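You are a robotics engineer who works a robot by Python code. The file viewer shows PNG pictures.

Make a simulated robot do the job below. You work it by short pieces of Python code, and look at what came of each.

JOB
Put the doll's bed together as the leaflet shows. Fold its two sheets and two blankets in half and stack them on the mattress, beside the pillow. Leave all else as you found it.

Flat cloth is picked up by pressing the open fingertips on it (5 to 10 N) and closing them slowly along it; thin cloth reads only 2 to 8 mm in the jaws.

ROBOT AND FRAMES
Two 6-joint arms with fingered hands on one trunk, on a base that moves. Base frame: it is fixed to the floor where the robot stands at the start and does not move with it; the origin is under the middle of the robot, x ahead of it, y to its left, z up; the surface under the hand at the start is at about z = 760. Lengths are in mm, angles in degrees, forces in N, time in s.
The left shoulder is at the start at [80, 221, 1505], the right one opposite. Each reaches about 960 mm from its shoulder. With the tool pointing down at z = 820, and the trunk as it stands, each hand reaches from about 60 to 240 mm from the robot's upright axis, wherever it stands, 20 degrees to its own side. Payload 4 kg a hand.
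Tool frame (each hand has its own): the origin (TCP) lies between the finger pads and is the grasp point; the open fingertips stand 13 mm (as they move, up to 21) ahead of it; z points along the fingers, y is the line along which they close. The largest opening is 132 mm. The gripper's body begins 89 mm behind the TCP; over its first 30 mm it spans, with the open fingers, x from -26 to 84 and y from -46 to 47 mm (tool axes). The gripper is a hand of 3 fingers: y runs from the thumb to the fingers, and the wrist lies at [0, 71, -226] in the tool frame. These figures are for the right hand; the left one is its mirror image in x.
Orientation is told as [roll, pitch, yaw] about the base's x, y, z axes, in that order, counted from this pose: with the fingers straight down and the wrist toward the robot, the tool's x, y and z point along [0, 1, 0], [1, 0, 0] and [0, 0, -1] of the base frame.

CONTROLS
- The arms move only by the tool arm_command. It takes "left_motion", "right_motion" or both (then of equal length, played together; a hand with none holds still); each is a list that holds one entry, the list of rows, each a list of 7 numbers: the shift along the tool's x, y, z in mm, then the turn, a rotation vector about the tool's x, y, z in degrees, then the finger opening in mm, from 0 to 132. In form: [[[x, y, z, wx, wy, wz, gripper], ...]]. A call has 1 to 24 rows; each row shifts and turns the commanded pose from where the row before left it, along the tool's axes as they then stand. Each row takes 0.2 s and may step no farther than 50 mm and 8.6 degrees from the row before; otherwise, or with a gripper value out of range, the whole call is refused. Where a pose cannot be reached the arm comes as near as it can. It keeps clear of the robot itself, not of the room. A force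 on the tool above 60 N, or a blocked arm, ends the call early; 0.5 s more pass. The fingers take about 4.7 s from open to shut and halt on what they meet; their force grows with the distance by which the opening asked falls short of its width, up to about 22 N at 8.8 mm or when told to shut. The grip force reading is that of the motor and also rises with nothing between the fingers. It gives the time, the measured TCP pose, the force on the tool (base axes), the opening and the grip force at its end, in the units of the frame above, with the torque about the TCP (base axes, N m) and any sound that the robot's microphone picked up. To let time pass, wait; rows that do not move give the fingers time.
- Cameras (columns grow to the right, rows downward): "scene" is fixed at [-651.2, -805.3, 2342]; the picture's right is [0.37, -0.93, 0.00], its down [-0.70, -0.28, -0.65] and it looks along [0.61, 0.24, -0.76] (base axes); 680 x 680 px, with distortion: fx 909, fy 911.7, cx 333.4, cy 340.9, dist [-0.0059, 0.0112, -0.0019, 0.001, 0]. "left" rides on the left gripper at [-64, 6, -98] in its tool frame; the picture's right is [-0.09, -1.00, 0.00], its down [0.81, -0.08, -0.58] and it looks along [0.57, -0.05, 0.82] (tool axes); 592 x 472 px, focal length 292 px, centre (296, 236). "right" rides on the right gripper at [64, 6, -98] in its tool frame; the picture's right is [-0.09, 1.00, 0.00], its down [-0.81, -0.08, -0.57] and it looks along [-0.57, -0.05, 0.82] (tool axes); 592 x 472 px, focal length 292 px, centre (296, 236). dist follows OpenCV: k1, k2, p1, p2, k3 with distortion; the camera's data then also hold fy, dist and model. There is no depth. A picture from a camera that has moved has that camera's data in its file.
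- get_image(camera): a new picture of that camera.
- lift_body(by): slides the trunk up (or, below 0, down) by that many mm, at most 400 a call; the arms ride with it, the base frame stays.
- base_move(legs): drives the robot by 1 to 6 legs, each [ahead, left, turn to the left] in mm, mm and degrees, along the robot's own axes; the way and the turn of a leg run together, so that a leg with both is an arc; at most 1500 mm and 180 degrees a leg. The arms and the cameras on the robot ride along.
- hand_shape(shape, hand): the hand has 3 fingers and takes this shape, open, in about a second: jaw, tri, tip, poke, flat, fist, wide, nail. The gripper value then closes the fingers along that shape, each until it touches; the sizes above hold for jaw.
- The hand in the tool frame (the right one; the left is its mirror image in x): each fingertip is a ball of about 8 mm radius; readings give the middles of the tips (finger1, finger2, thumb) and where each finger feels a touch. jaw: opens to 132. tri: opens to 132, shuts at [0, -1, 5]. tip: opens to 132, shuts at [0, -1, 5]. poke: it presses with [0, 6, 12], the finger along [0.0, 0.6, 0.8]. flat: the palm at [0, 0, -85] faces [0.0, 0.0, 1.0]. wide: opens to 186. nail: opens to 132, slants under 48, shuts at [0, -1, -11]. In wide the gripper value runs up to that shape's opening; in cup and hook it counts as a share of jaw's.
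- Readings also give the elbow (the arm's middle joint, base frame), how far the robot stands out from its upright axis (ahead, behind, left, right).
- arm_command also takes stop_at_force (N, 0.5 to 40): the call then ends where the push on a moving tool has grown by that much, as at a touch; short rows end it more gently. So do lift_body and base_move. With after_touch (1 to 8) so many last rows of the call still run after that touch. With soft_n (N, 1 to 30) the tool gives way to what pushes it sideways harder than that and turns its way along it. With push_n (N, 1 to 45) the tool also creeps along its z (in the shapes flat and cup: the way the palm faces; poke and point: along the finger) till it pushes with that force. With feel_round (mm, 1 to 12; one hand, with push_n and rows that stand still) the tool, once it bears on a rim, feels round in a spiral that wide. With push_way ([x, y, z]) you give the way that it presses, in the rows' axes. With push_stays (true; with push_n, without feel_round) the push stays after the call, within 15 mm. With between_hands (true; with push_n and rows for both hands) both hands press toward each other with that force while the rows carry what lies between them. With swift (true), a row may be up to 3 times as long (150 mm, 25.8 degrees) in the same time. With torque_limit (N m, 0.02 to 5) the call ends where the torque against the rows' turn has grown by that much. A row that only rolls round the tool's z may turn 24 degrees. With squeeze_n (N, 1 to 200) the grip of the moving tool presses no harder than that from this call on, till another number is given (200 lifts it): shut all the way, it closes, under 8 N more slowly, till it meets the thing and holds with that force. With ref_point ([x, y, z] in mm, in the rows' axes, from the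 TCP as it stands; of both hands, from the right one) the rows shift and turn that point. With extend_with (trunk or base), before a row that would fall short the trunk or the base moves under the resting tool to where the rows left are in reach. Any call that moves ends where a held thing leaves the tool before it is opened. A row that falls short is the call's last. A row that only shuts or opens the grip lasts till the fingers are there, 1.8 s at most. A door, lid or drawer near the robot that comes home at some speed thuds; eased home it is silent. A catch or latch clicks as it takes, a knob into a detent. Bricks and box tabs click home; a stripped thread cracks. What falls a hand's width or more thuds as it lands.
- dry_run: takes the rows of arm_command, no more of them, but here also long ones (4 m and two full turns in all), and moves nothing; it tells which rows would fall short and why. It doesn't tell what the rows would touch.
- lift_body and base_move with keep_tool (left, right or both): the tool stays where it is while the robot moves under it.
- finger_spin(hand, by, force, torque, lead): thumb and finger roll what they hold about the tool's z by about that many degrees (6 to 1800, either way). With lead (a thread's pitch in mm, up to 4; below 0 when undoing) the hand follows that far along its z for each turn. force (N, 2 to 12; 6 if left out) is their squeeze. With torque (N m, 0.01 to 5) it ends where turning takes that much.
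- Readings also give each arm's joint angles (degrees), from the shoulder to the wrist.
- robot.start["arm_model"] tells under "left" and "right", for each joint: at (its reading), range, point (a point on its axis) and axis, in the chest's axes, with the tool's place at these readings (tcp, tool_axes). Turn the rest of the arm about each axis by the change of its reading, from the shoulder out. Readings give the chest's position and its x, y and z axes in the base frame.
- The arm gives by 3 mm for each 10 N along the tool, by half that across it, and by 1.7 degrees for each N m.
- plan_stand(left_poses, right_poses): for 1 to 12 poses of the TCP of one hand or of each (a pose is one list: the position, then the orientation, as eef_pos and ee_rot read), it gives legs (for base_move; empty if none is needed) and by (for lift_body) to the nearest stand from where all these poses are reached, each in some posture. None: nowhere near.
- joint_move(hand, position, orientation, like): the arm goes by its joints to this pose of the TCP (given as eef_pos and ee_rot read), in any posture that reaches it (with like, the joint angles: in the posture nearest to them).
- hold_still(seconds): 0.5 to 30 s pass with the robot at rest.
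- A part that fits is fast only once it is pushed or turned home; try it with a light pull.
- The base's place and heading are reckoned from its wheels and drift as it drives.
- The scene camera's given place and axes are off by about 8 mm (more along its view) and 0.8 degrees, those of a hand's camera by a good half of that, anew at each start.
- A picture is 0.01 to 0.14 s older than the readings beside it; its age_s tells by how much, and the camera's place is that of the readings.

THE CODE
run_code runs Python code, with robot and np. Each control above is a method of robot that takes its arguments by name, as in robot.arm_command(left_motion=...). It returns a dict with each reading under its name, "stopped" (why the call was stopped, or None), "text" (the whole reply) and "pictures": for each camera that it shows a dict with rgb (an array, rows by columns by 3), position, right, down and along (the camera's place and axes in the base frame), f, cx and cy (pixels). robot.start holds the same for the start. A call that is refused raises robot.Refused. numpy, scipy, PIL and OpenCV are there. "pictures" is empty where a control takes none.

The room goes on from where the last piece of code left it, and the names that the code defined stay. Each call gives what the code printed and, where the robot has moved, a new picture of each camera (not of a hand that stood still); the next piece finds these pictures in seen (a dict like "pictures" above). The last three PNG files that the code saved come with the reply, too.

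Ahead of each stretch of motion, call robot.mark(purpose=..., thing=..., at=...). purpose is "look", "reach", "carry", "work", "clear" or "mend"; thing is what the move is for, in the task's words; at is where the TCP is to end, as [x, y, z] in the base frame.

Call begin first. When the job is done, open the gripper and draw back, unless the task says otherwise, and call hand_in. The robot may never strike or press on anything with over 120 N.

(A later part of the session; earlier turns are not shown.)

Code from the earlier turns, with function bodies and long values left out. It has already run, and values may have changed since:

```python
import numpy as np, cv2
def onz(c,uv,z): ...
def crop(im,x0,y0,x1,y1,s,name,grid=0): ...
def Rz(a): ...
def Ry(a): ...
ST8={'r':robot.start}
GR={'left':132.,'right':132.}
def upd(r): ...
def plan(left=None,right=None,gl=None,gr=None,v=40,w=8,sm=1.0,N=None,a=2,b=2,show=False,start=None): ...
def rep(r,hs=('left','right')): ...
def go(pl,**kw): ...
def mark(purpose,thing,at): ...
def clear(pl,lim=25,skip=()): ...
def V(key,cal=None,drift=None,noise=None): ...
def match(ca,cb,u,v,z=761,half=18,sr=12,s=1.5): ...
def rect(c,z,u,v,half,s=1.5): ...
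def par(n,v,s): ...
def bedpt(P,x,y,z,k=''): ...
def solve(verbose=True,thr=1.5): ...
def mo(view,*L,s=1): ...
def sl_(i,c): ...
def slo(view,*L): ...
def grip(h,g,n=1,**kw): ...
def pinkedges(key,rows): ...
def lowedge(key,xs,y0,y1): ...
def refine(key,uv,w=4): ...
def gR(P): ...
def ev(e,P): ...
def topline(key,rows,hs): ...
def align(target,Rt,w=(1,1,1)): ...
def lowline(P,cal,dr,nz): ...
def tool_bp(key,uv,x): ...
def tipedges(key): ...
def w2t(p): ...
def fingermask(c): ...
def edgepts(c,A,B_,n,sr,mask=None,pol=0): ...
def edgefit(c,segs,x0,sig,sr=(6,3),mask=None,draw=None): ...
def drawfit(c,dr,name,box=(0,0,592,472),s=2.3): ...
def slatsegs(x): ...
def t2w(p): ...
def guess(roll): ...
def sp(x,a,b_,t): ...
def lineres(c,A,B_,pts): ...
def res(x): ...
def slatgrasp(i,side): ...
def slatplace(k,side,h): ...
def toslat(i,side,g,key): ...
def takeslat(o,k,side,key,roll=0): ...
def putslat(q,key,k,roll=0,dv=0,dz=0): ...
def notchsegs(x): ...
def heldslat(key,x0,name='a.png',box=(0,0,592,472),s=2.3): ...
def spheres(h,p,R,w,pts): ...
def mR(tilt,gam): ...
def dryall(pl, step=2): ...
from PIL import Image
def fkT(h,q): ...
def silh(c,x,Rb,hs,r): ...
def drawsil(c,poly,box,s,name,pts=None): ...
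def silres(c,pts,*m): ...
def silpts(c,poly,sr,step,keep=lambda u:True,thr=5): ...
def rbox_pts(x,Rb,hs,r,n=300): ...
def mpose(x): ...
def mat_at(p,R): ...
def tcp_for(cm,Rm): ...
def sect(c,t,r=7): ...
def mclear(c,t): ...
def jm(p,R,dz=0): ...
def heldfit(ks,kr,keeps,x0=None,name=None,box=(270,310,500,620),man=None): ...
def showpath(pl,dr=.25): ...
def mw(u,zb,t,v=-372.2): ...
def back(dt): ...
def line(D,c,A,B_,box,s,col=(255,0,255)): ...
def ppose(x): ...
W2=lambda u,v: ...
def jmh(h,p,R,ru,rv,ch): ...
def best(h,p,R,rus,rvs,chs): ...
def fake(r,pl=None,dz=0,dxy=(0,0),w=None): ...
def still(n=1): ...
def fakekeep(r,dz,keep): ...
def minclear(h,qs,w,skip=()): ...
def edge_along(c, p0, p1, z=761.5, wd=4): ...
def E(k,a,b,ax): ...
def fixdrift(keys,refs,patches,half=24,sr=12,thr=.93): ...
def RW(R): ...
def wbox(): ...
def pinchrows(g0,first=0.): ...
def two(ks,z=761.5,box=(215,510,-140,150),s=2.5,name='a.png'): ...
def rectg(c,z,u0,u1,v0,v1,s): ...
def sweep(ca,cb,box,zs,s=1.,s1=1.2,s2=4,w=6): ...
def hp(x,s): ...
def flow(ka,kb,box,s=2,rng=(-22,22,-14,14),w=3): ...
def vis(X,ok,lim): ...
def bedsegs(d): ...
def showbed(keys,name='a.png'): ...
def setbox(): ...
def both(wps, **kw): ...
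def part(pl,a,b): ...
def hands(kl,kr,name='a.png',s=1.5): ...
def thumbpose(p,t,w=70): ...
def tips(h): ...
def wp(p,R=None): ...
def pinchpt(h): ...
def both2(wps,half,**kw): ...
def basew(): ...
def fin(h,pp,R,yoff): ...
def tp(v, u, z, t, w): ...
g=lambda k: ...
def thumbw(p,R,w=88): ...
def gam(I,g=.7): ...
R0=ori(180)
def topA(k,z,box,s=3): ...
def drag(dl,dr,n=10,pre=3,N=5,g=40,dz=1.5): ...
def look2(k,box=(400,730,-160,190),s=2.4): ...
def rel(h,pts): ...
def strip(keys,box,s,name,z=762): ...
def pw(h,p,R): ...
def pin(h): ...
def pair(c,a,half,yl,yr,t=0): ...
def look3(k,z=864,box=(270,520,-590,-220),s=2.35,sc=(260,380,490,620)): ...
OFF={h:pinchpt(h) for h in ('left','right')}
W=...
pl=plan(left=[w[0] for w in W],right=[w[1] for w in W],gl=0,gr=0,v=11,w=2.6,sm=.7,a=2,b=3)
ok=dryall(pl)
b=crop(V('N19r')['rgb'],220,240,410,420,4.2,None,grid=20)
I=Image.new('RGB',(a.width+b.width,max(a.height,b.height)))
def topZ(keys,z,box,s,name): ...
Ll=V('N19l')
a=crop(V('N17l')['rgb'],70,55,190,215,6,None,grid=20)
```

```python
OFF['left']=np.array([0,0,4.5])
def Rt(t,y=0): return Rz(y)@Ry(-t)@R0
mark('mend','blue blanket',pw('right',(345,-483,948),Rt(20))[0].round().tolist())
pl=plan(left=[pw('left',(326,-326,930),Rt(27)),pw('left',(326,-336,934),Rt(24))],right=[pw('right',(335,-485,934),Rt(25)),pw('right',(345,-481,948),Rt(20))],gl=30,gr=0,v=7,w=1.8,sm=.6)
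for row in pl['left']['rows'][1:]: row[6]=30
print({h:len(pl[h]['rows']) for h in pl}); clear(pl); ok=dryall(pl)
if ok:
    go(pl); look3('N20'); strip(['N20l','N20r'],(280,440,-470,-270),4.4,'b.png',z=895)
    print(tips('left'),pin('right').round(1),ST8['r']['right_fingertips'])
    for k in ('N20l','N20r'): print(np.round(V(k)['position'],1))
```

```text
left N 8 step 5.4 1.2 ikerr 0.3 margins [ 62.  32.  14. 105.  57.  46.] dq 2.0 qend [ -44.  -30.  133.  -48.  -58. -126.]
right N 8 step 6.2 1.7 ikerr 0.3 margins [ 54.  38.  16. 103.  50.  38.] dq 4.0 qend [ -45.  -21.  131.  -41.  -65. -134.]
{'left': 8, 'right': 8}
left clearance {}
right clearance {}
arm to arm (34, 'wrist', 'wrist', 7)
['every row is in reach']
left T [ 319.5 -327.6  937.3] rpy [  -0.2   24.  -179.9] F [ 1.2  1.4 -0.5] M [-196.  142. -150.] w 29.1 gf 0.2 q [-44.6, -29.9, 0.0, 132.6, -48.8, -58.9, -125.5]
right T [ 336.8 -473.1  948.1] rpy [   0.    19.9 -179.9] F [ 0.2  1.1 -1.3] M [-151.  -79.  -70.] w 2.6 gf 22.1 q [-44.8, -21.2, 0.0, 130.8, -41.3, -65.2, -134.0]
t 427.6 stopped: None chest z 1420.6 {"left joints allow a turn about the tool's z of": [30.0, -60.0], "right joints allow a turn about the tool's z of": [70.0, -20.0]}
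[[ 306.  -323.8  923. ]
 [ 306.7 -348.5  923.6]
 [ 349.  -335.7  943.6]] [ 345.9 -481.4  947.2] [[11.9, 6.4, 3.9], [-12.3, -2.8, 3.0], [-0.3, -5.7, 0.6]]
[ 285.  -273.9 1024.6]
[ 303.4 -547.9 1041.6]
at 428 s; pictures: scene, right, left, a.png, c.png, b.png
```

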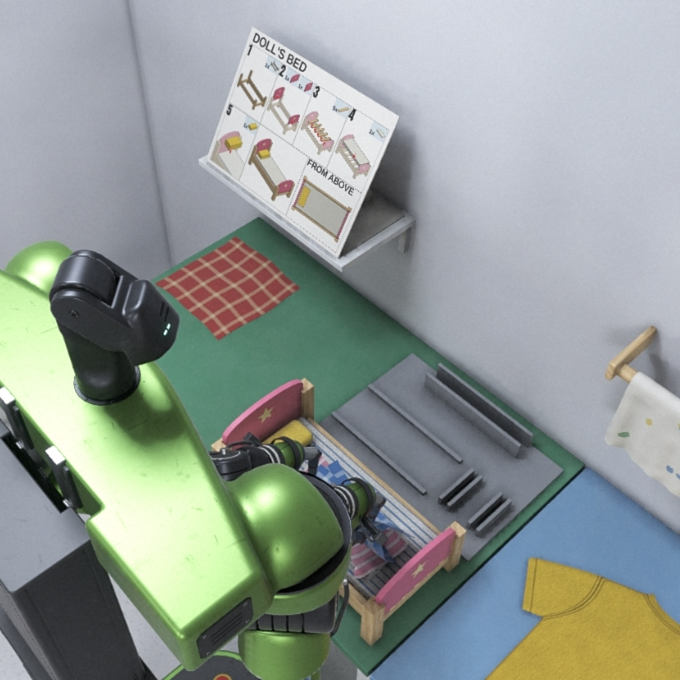

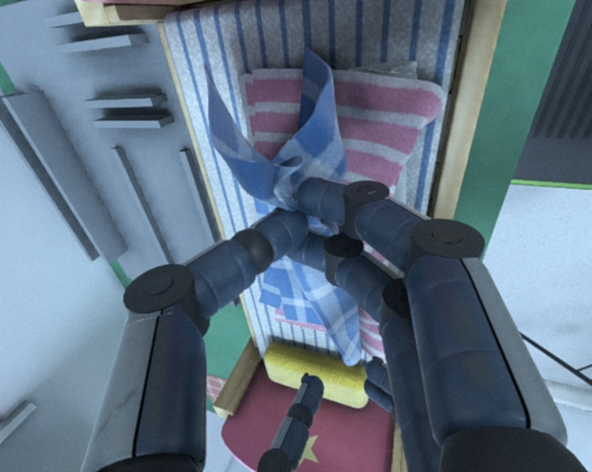

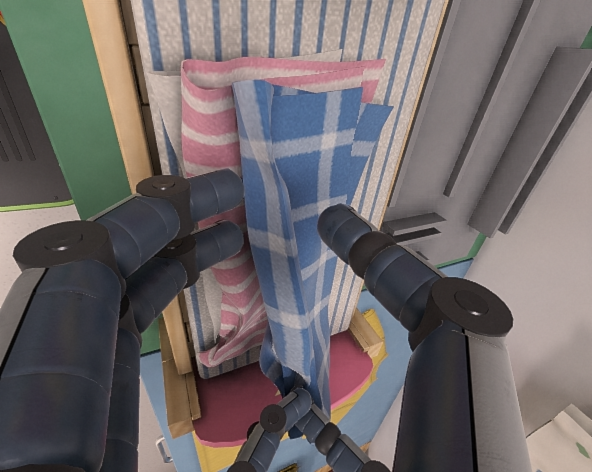

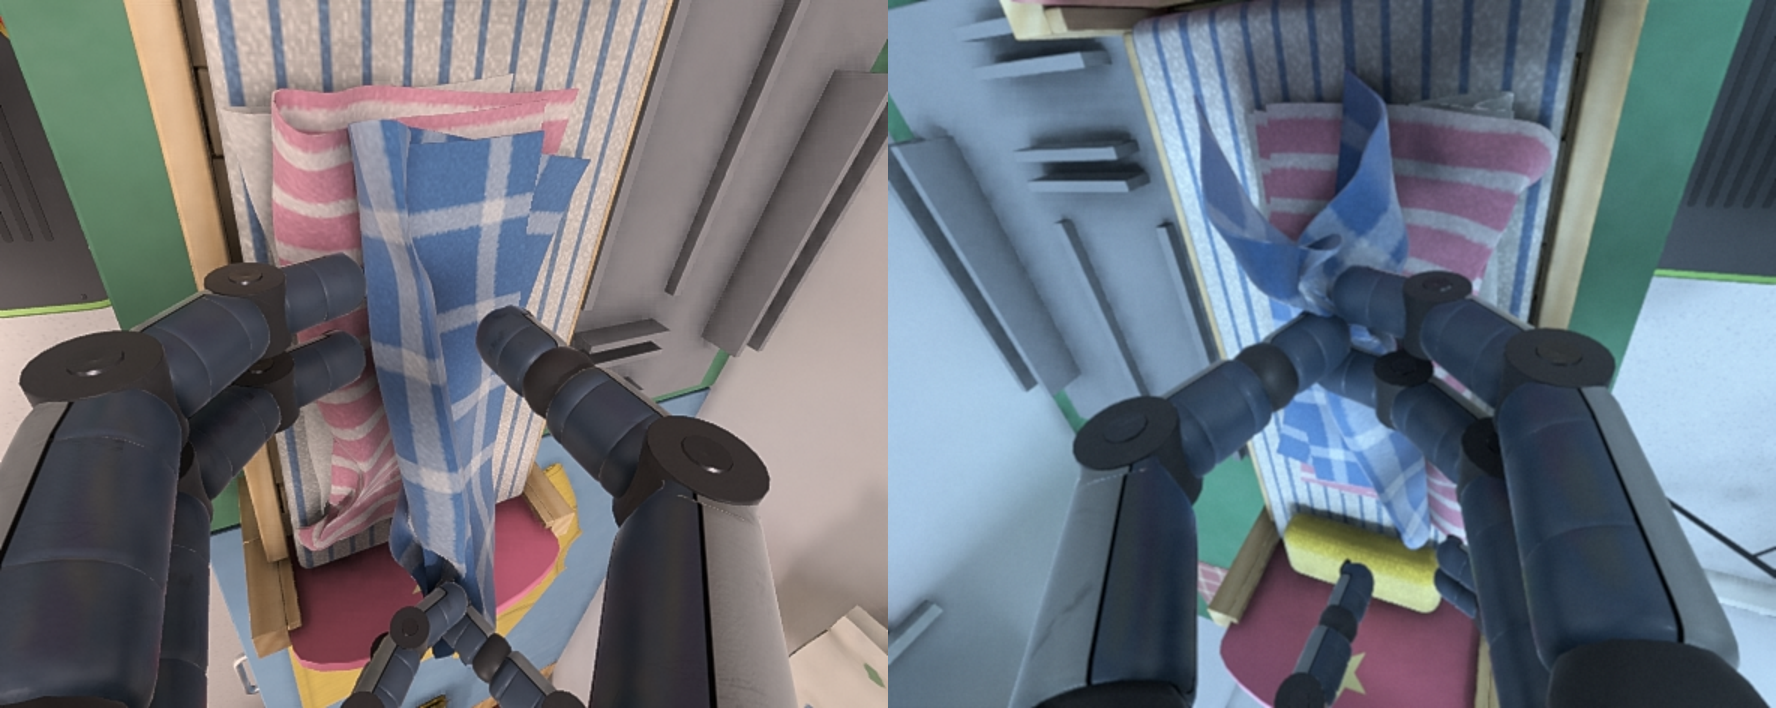

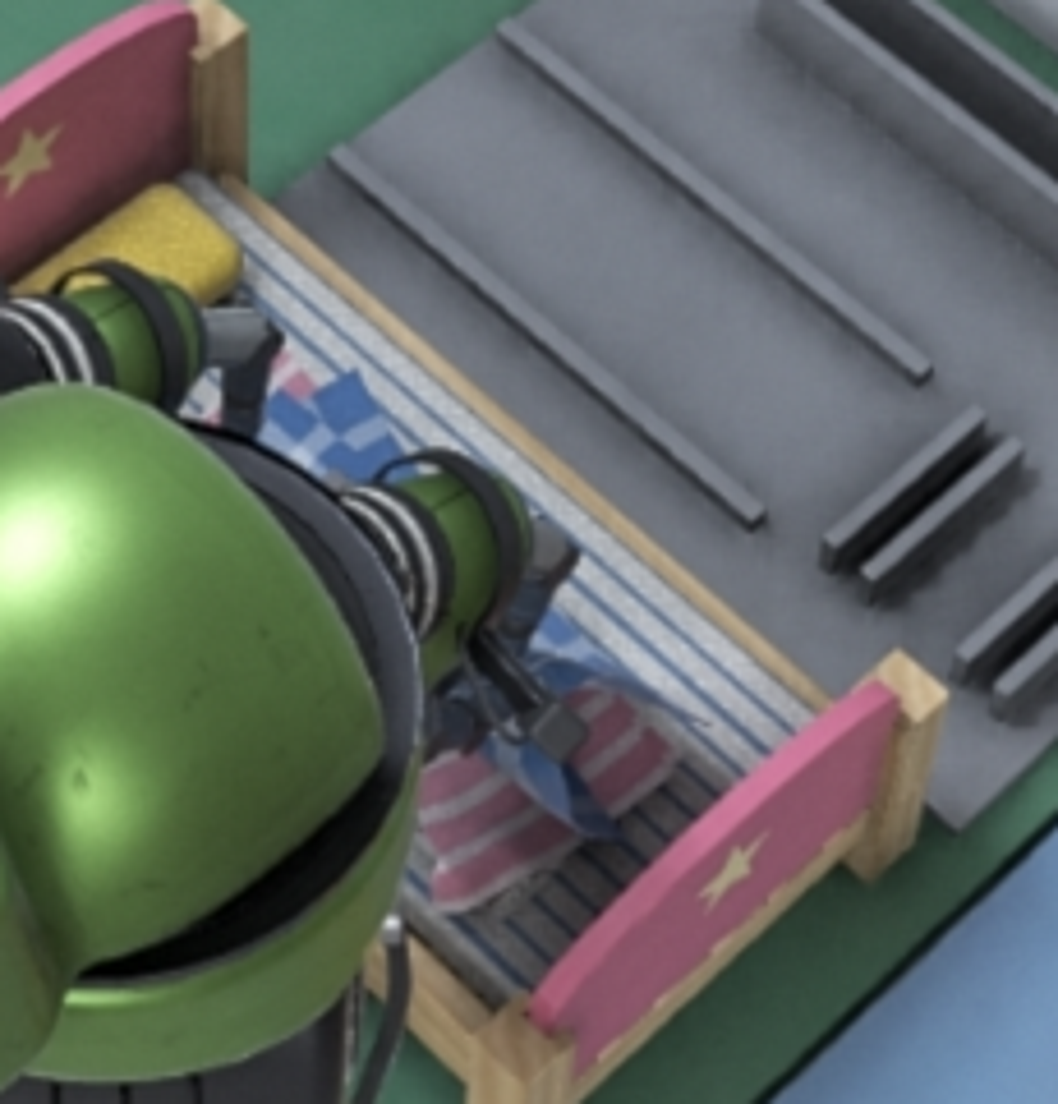

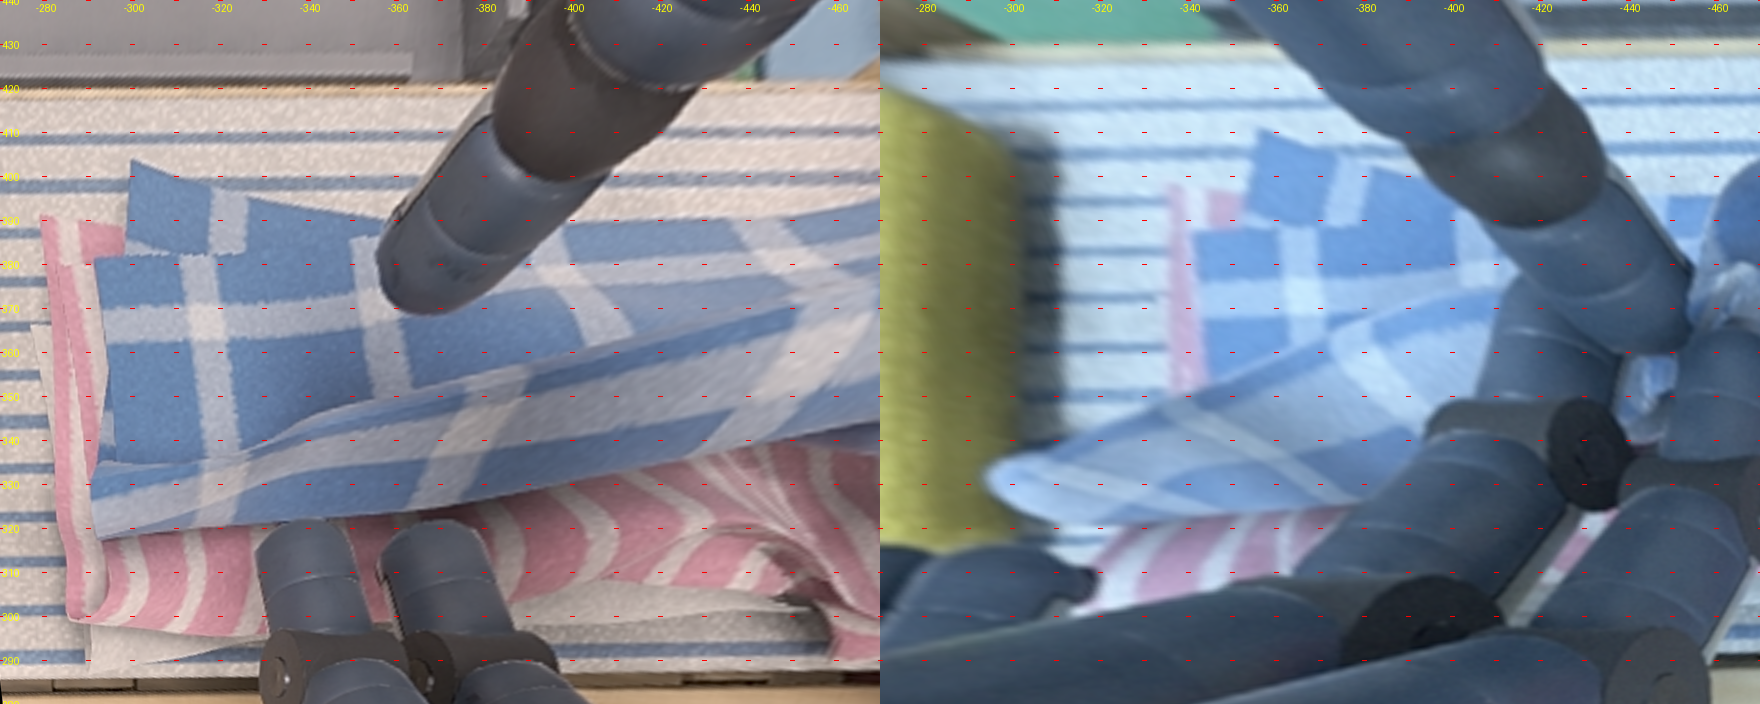

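```python
mark('reach','blue blanket',pw('left',(332,-339,895),Rt(12,7))[0].round().tolist())
pl=plan(left=[pw('left',(332,-338,914),Rt(17,4)),pw('left',(332.5,-339,895),Rt(12,7))],gl=30,v=7,w=2,sm=.6)
clear(pl); ok=dryall(pl)
if ok:
    go(pl); look3('N21'); print(tips('left'))
    a=crop(V('N21l')['rgb'],150,60,420,330,3.7,None,grid=20); b=crop(V('N21r')['rgb'],240,290,400,420,5.5,None,grid=20)
    I=Image.new('RGB',(a.width+b.width,max(a.height,b.height))); I.paste(a,(0,0)); I.paste(b,(a.width,0)); gam(I,.8).save('b.png')
```

```text
left N 9 step 6.4 2.0 ikerr 0.2 margins [ 63.  37.  15. 116.  47.  41.] dq 2.0 qend [ -39.  -22.  126.  -38.  -68. -131.]
left clearance {}
arm to arm (17, 'wrist', 'wrist', 7)
['every row is in reach']
left T [ 325.8 -331.2  899.2] rpy [   0.1   12.1 -173.2] F [ 0.8  0.6 -0.5] M [-85. 115. -20.] w 29.1 gf 0.1 q [-39.1, -22.4, 0.0, 126.4, -38.3, -67.7, -130.3]
t 429.8 stopped: None chest z 1420.6 {"left joints allow a turn about the tool's z of": [30.0, -40.0]}
[[ 308.6 -330.1  889.1]
 [ 312.2 -354.5  889.7]
 [ 356.  -336.5  900.5]]
at 430 s; pictures: scene, left, a.png, c.png, b.png
```

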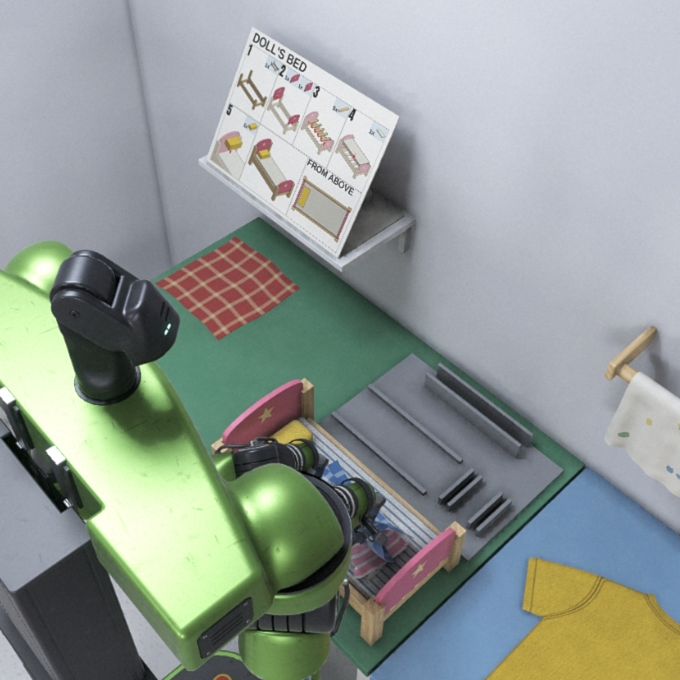

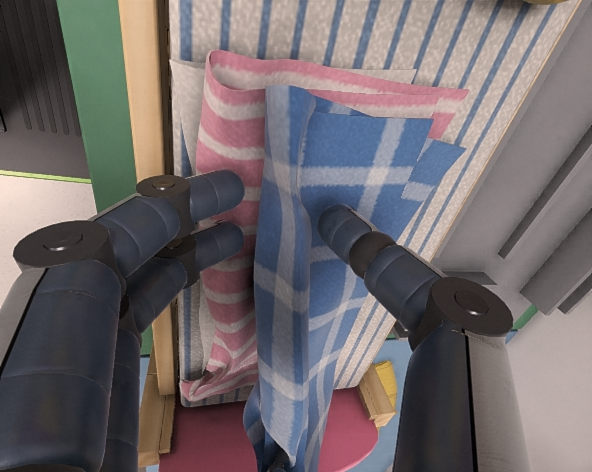

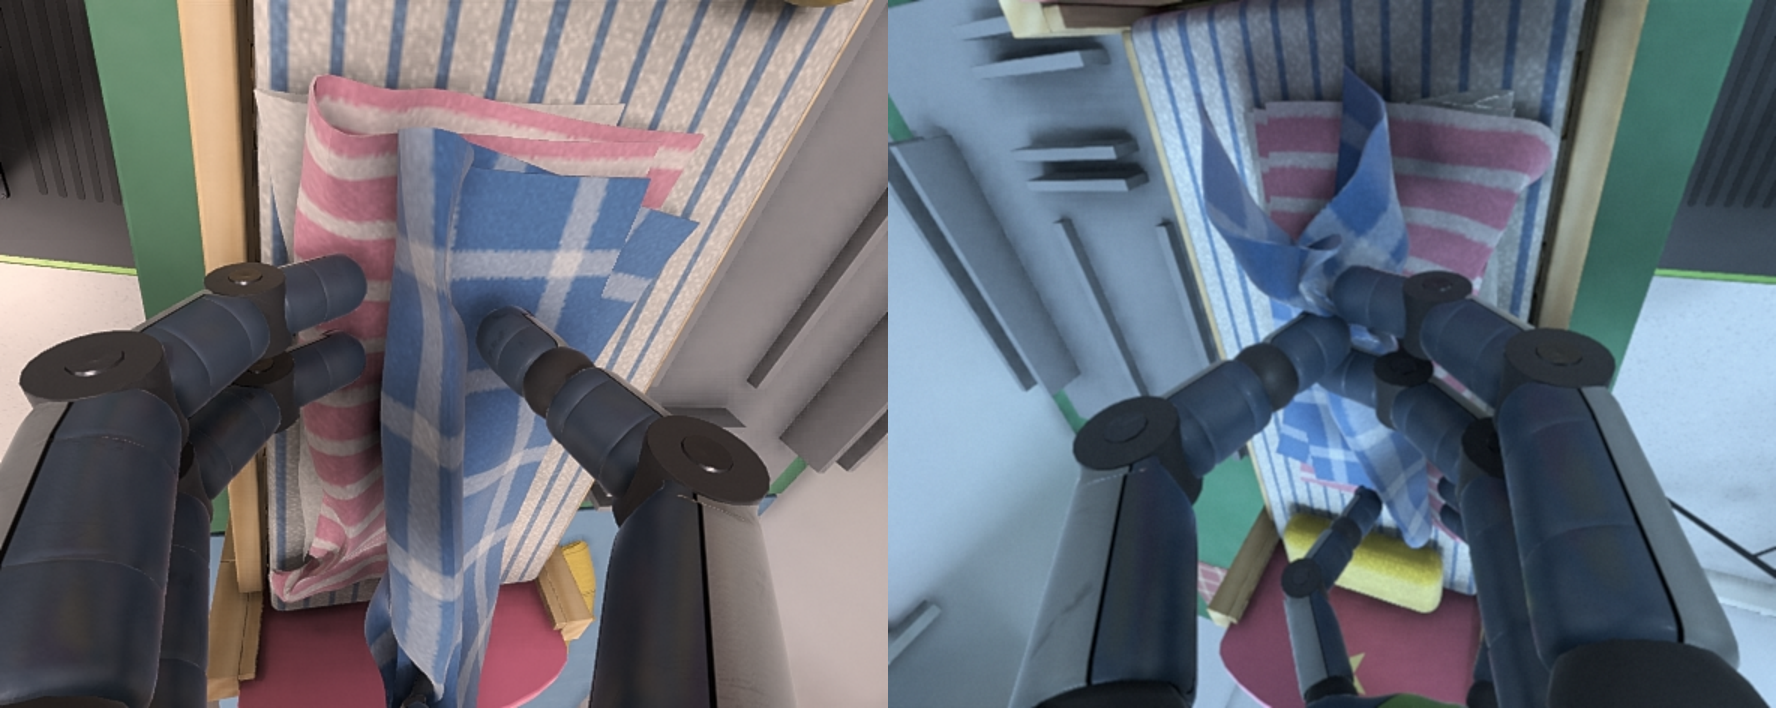

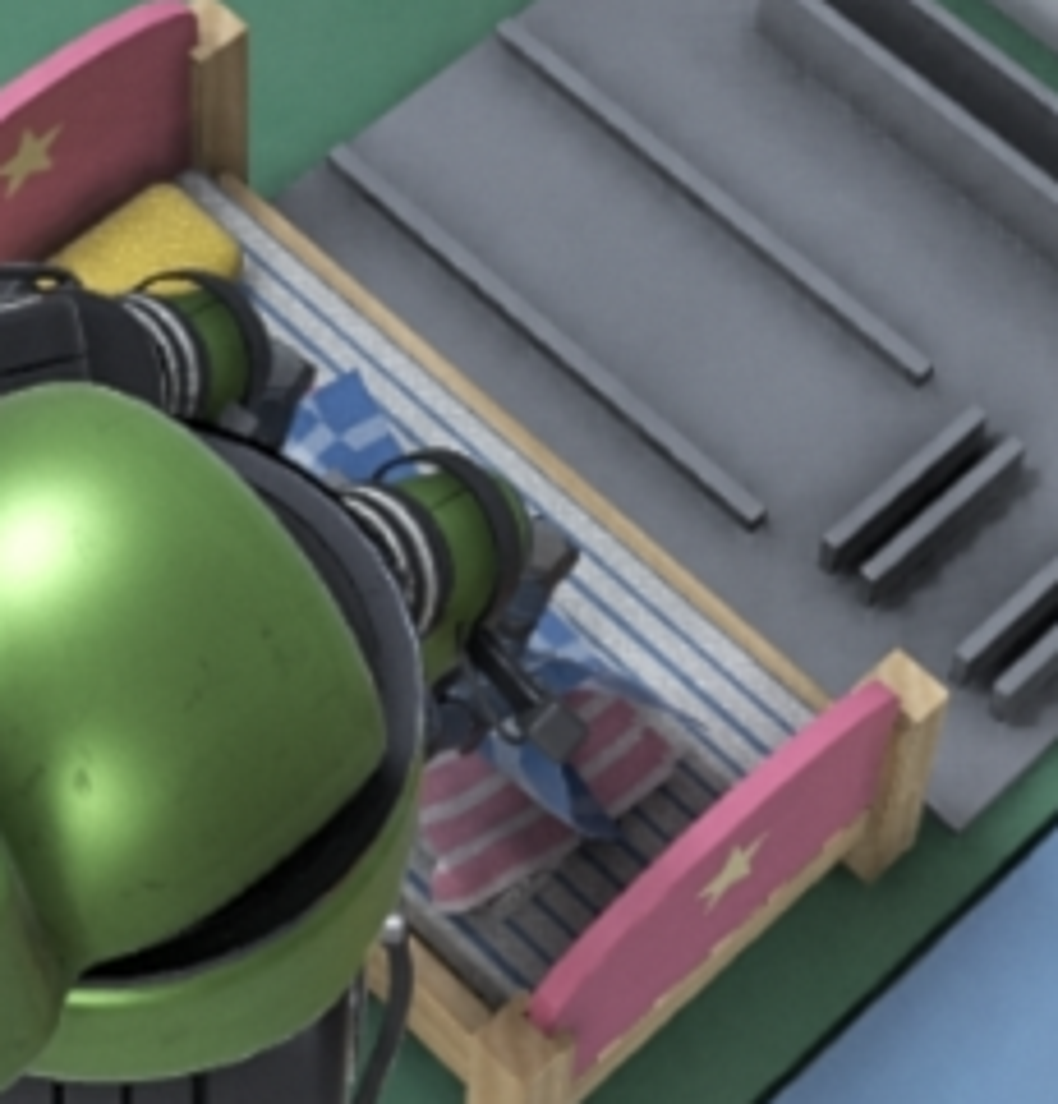

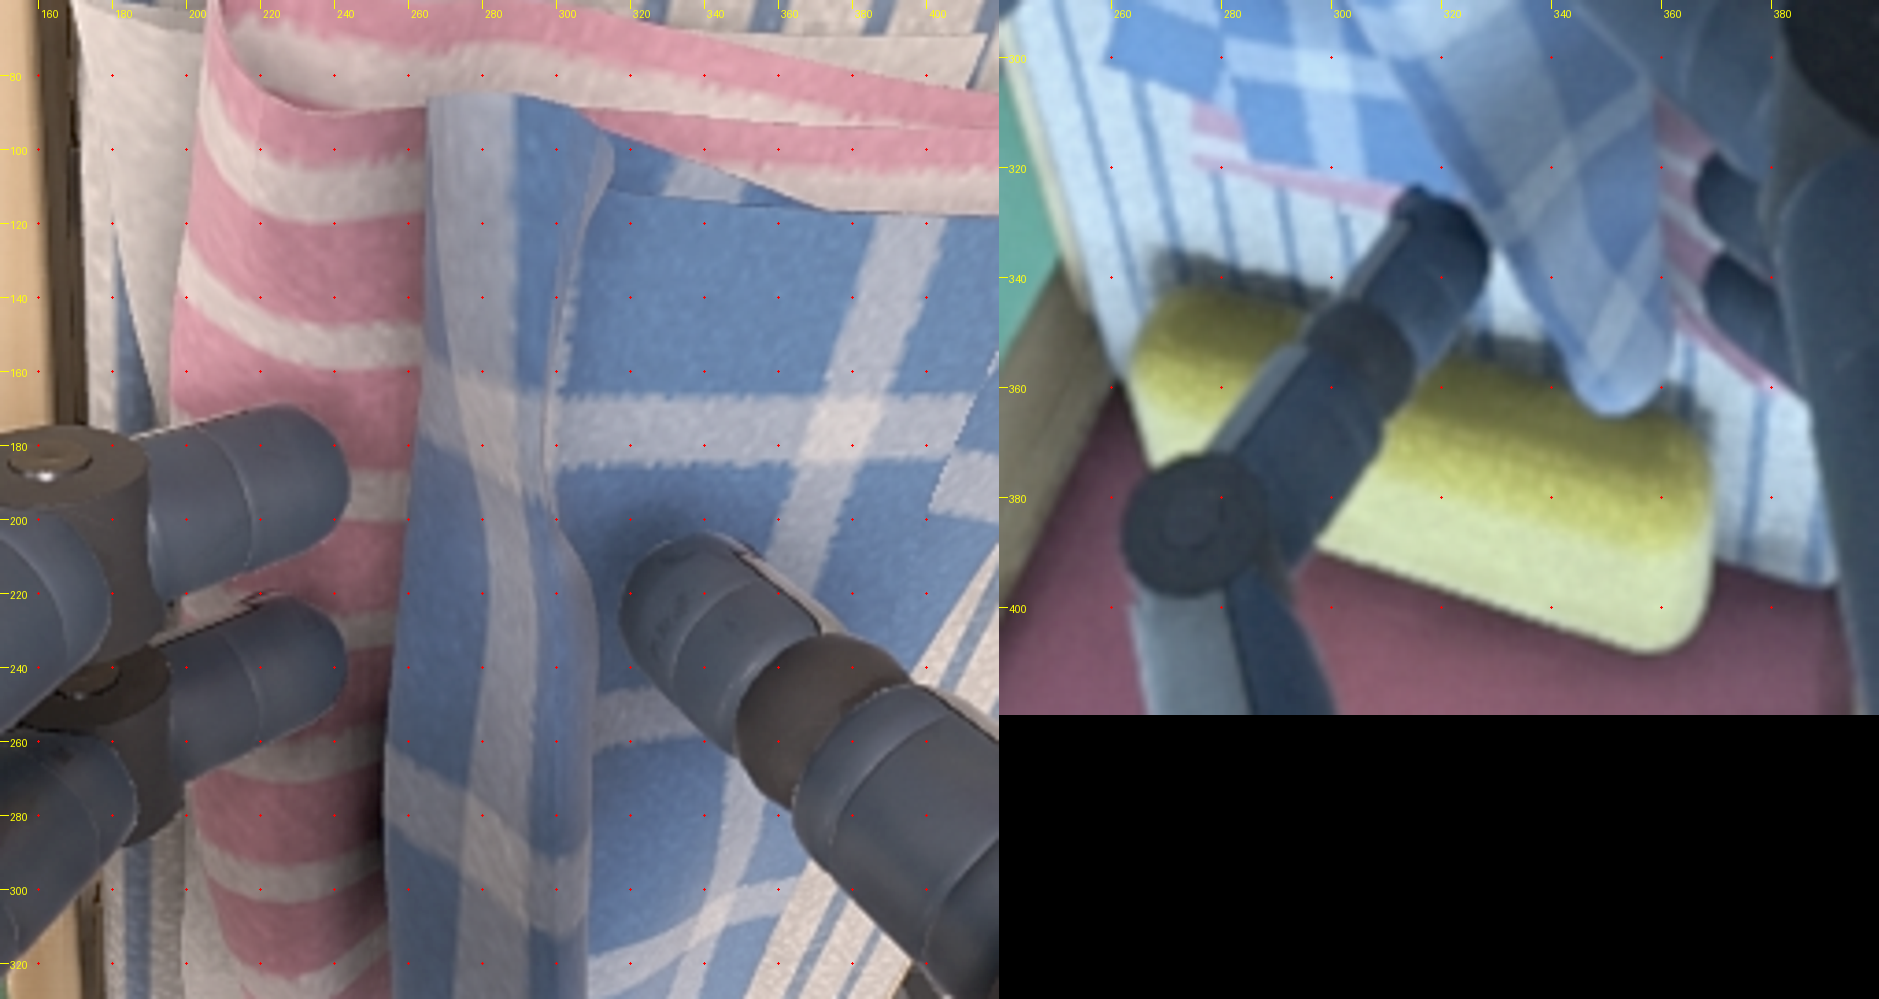

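```python
mark('work','blue blanket',pw('left',(333,-339,891),Rt(12,7))[0].round().tolist())
r=upd(robot.arm_command(left_motion=[[[0,0,2.2,0,0,0,30],[0,0,2,0,0,0,30],[0,0,0,0,0,0,0]]])); GR['left']=0; rep(r)
look3('N22'); print(tips('left'),r['left_fingertips'],r['right_fingertips'])
a=crop(V('N22l')['rgb'],150,60,420,330,3.7,None,grid=20); b=crop(V('N22r')['rgb'],240,290,400,420,5.5,None,grid=20)
I=Image.new('RGB',(a.width+b.width,max(a.height,b.height))); I.paste(a,(0,0)); I.paste(b,(a.width,0)); gam(I,.8).save('b.png')
```

```text
left T [ 327.  -331.3  895.4] rpy [   0.1   12.2 -173.2] F [0.7 0.6 0.2] M [-93. 133. -30.] w 0.0 gf 22.3 q [-39.0, -22.3, 0.0, 125.7, -38.5, -67.2, -129.9]
right T [ 336.7 -472.4  947.7] rpy [   0.    19.9 -179.9] F [ 0.2  1.2 -0.9] M [-162.  -30.  -80.] w 2.6 gf 21.9 q [-45.0, -21.2, 0.0, 130.7, -41.4, -65.2, -133.9]
t 432.6 stopped: None chest z 1420.6 {"left joints allow a turn about the tool's z of": [30.0, -40.0]}
[[ 328.  -328.3  886.9]
 [ 330.6 -351.3  888.3]
 [ 340.8 -339.   892.3]] [[-11.8, 5.1, 7.6], [11.4, 4.9, 6.2], [0.4, -7.3, 4.7]] [[11.9, 6.4, 3.9], [-12.3, -2.8, 3.0], [-0.3, -5.7, 0.6]]
at 433 s; pictures: scene, left, a.png, c.png, b.png
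```

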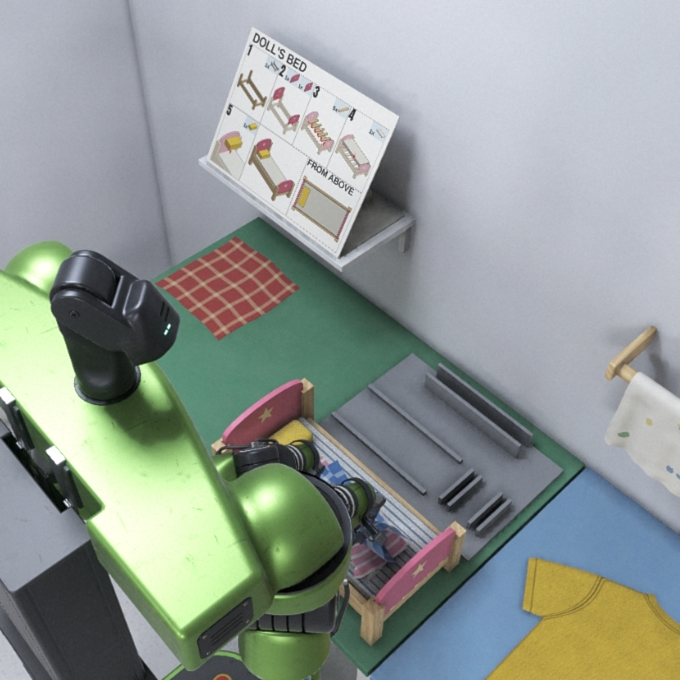

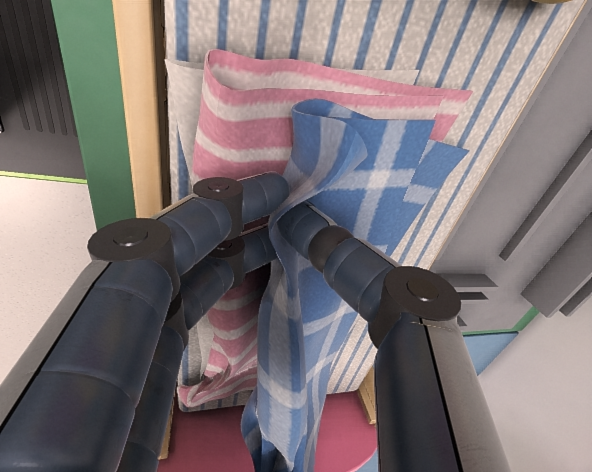

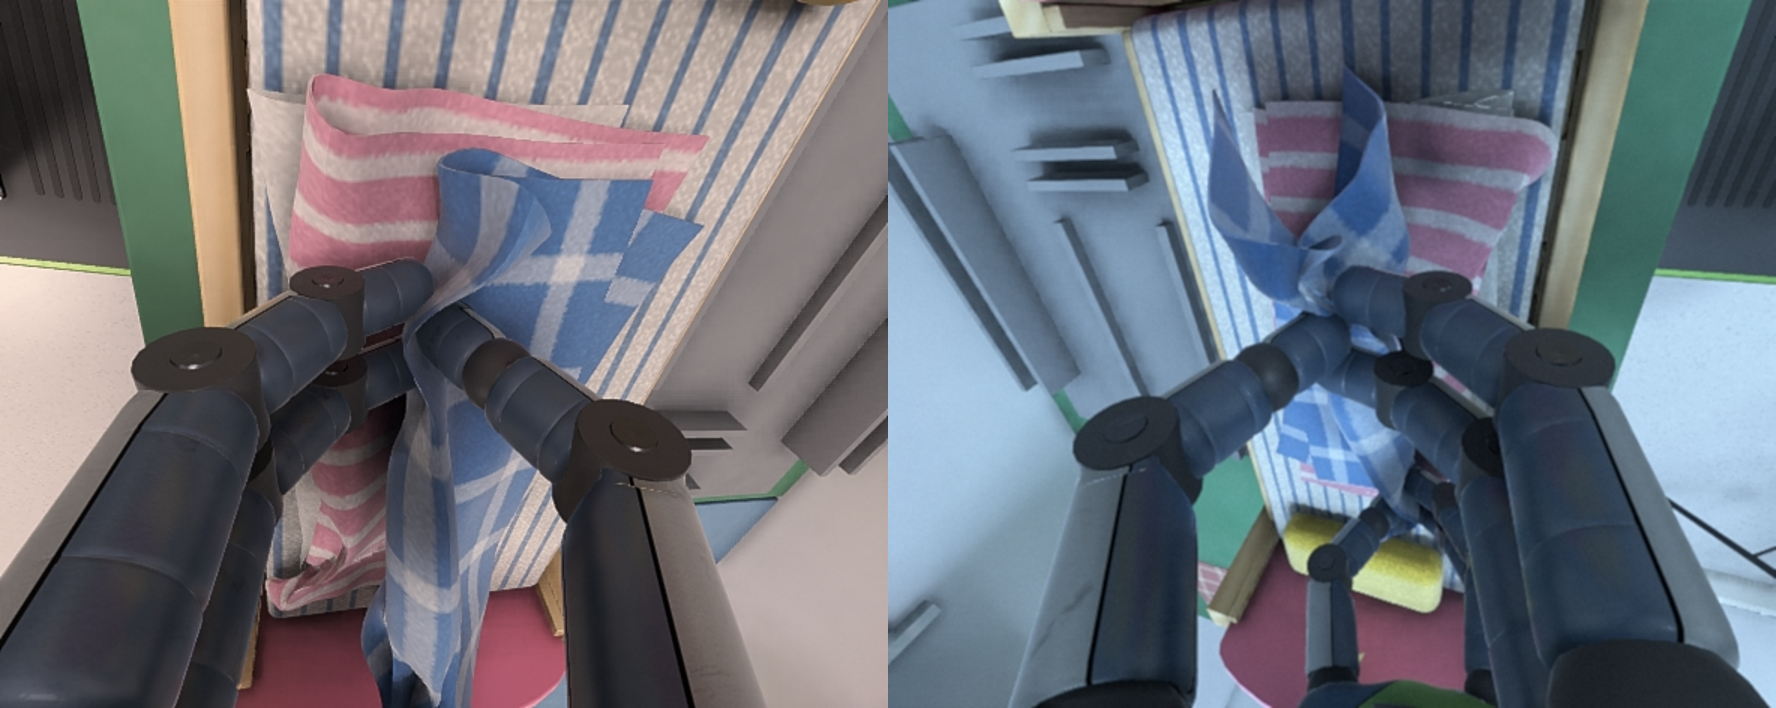

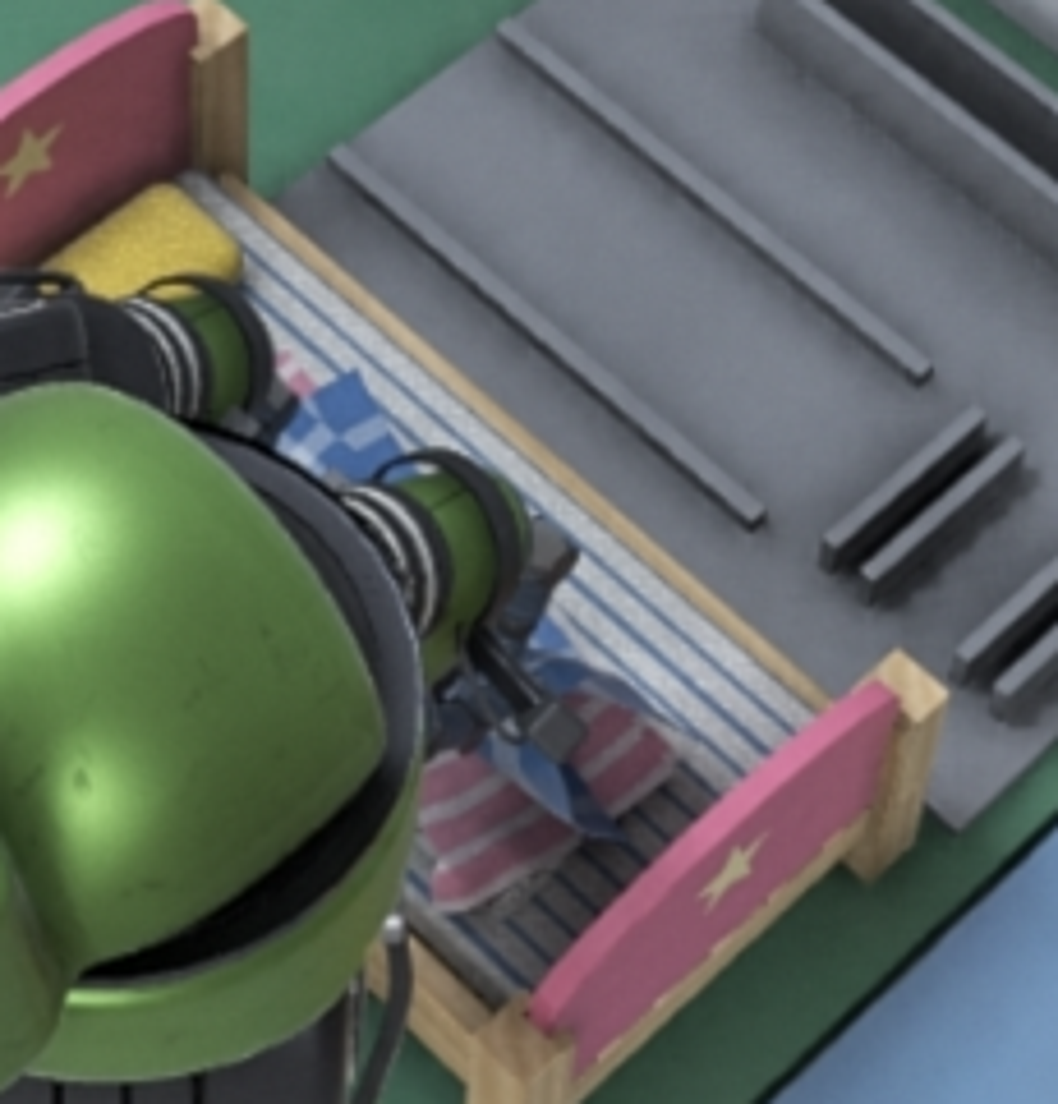

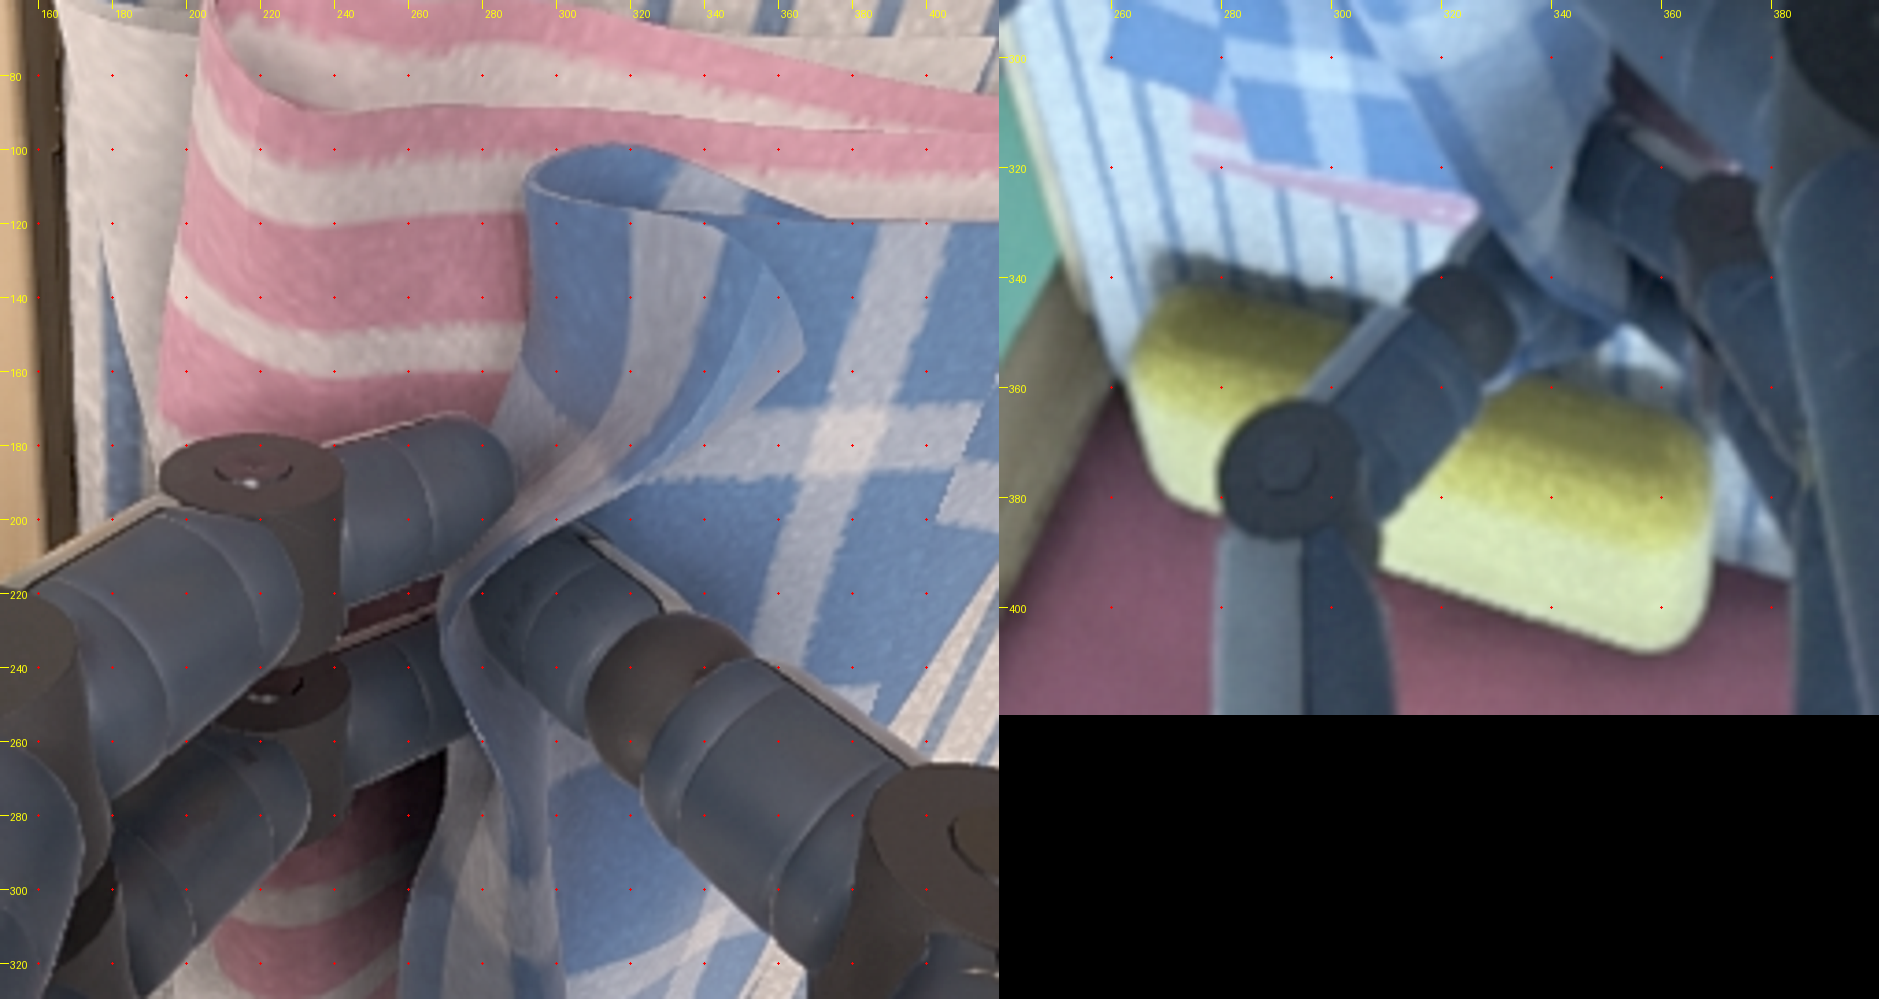

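```python
OFF['left']=np.array([0,-1.1,5.5]); print(pin('left').round(1),pin('right').round(1),np.linalg.norm(pin('left')-pin('right')))
WL=[pw('left',(343,-338,912),Rt(11,7)),pw('left',(368,-333,944),Rt(8,7)),pw('left',(398,-327,965),Rt(4,7)),pw('left',(420,-323,970),Rt(2,7))]
WR=[pw('right',(358,-483,962),Rt(17,1)),pw('right',(392,-480,980),Rt(11,3)),pw('right',(428,-477,988),Rt(6,5)),pw('right',(455,-472,987),Rt(3,7))]
mark('mend','blue blanket',WR[-1][0].round().tolist())
pl=plan(left=WL,right=WR,gl=0,gr=0,v=11,w=2,sm=.7,a=3,b=3)
print([round(float(np.linalg.norm((a[0]+a[1]@OFF['left'])-(b[0]+b[1]@OFF['right']))),1) for a,b in zip(pl['left']['ps'],pl['right']['ps'])])
clear(pl); ok=dryall(pl)
```

```text
[ 334.9 -339.3  890.3] [ 345.8 -480.7  946.8] 152.64342397703615
left N 15 step 10.4 1.1 ikerr 0.3 margins [ 69.  44.  18. 126.  30.  17.] dq 3.0 qend [ -22.   -2.  125.  -20.  -85. -155.]
right N 15 step 10.3 1.7 ikerr 0.2 margins [ 63.  45.  15. 124.  32.   7.] dq 4.0 qend [ -26.    6.  118.  -12.  -83. -165.]
[152.8, 153.4, 154.2, 154.5, 154.3, 154.1, 154.0, 154.1, 154.3, 154.7, 154.8, 154.5, 154.2, 154.0, 154.0]
left clearance {}
right clearance {}
arm to arm (18, 'wrist', 'wrist', 0)
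['every row is in reach']
at 433 s; pictures: scene
```

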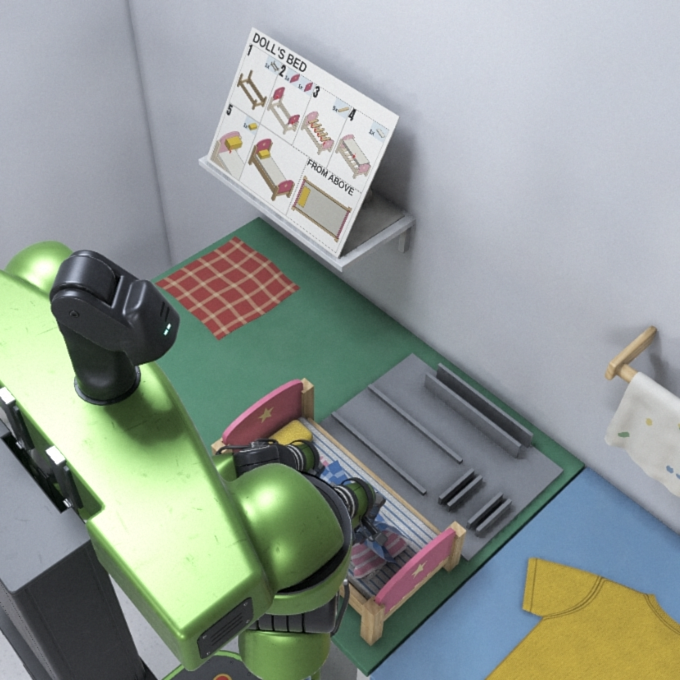

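```python
WR=[pw('right',(358,-480.5,962),Rt(17,1)),pw('right',(392,-477.5,980),Rt(11,3)),pw('right',(428,-474,988),Rt(6,5)),pw('right',(455,-469.5,987),Rt(3,7))]
pl=plan(left=WL,right=WR,gl=0,gr=0,v=11,w=2,sm=.7,a=3,b=3)
print([round(float(np.linalg.norm((a[0]+a[1]@OFF['left'])-(b[0]+b[1]@OFF['right']))),1) for a,b in zip(pl['left']['ps'],pl['right']['ps'])])
clear(pl); ok=dryall(pl)
def ends(k,name='b.png',bl=(200,50,420,260),br=(190,40,410,250),s=4.1):
    a=crop(V(k+'l')['rgb'],*bl,s,None,grid=20); b=crop(V(k+'r')['rgb'],*br,s,None,grid=20)
    I=Image.new('RGB',(a.width+b.width,max(a.height,b.height))); I.paste(a,(0,0)); I.paste(b,(a.width,0)); gam(I,.75).save(name)
if ok:
    go(pl); look3('N23'); ends('N23','d.png'); print(pin('left').round(1),pin('right').round(1),ST8['r']['right_fingertips'],ST8['r']['left_fingertips'])
```

```text
left N 15 step 10.4 1.1 ikerr 0.3 margins [ 69.  44.  18. 126.  30.  17.] dq 3.0 qend [ -22.   -2.  125.  -20.  -85. -155.]
right N 15 step 10.3 1.7 ikerr 0.2 margins [ 63.  45.  16. 124.  32.   8.] dq 4.0 qend [ -26.    6.  118.  -13.  -83. -164.]
[152.6, 152.6, 152.6, 152.3, 152.0, 151.8, 151.7, 151.6, 151.7, 151.9, 152.0, 151.8, 151.7, 151.6, 151.6]
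left clearance {}
right clearance {}
arm to arm (18, 'wrist', 'wrist', 0)
['every row is in reach']
left T [ 413.4 -315.   974.4] rpy [  -0.2    1.9 -173. ] F [ 0.8 -0.2 -0.3] M [-23.  99.  10.] w 0.0 gf 21.8 q [-22.5, -2.4, 0.0, 125.3, -19.9, -85.3, -155.0]
right T [ 447.4 -461.9  989.2] rpy [   0.     3.1 -173. ] F [-0.3  0.3 -0.3] M [ 16. -59. -10.] w 2.6 gf 21.9 q [-26.7, 5.3, 0.0, 118.9, -13.0, -82.7, -164.3]
t 436.0 stopped: None chest z 1420.6 {"left joints allow a turn about the tool's z of": [10.0, -60.0], "right joints allow a turn about the tool's z of": [70.0, 0.0]}
[ 420.5 -323.1  968.9] [ 456.  -469.9  987.4] [[11.9, 6.4, 3.9], [-12.3, -2.8, 3.0], [-0.3, -5.7, 0.6]] [[-11.7, 5.5, 6.4], [11.4, 4.9, 6.2], [0.4, -7.3, 4.7]]
at 437 s; pictures: scene, right, left, b.png, c.png, d.png
```

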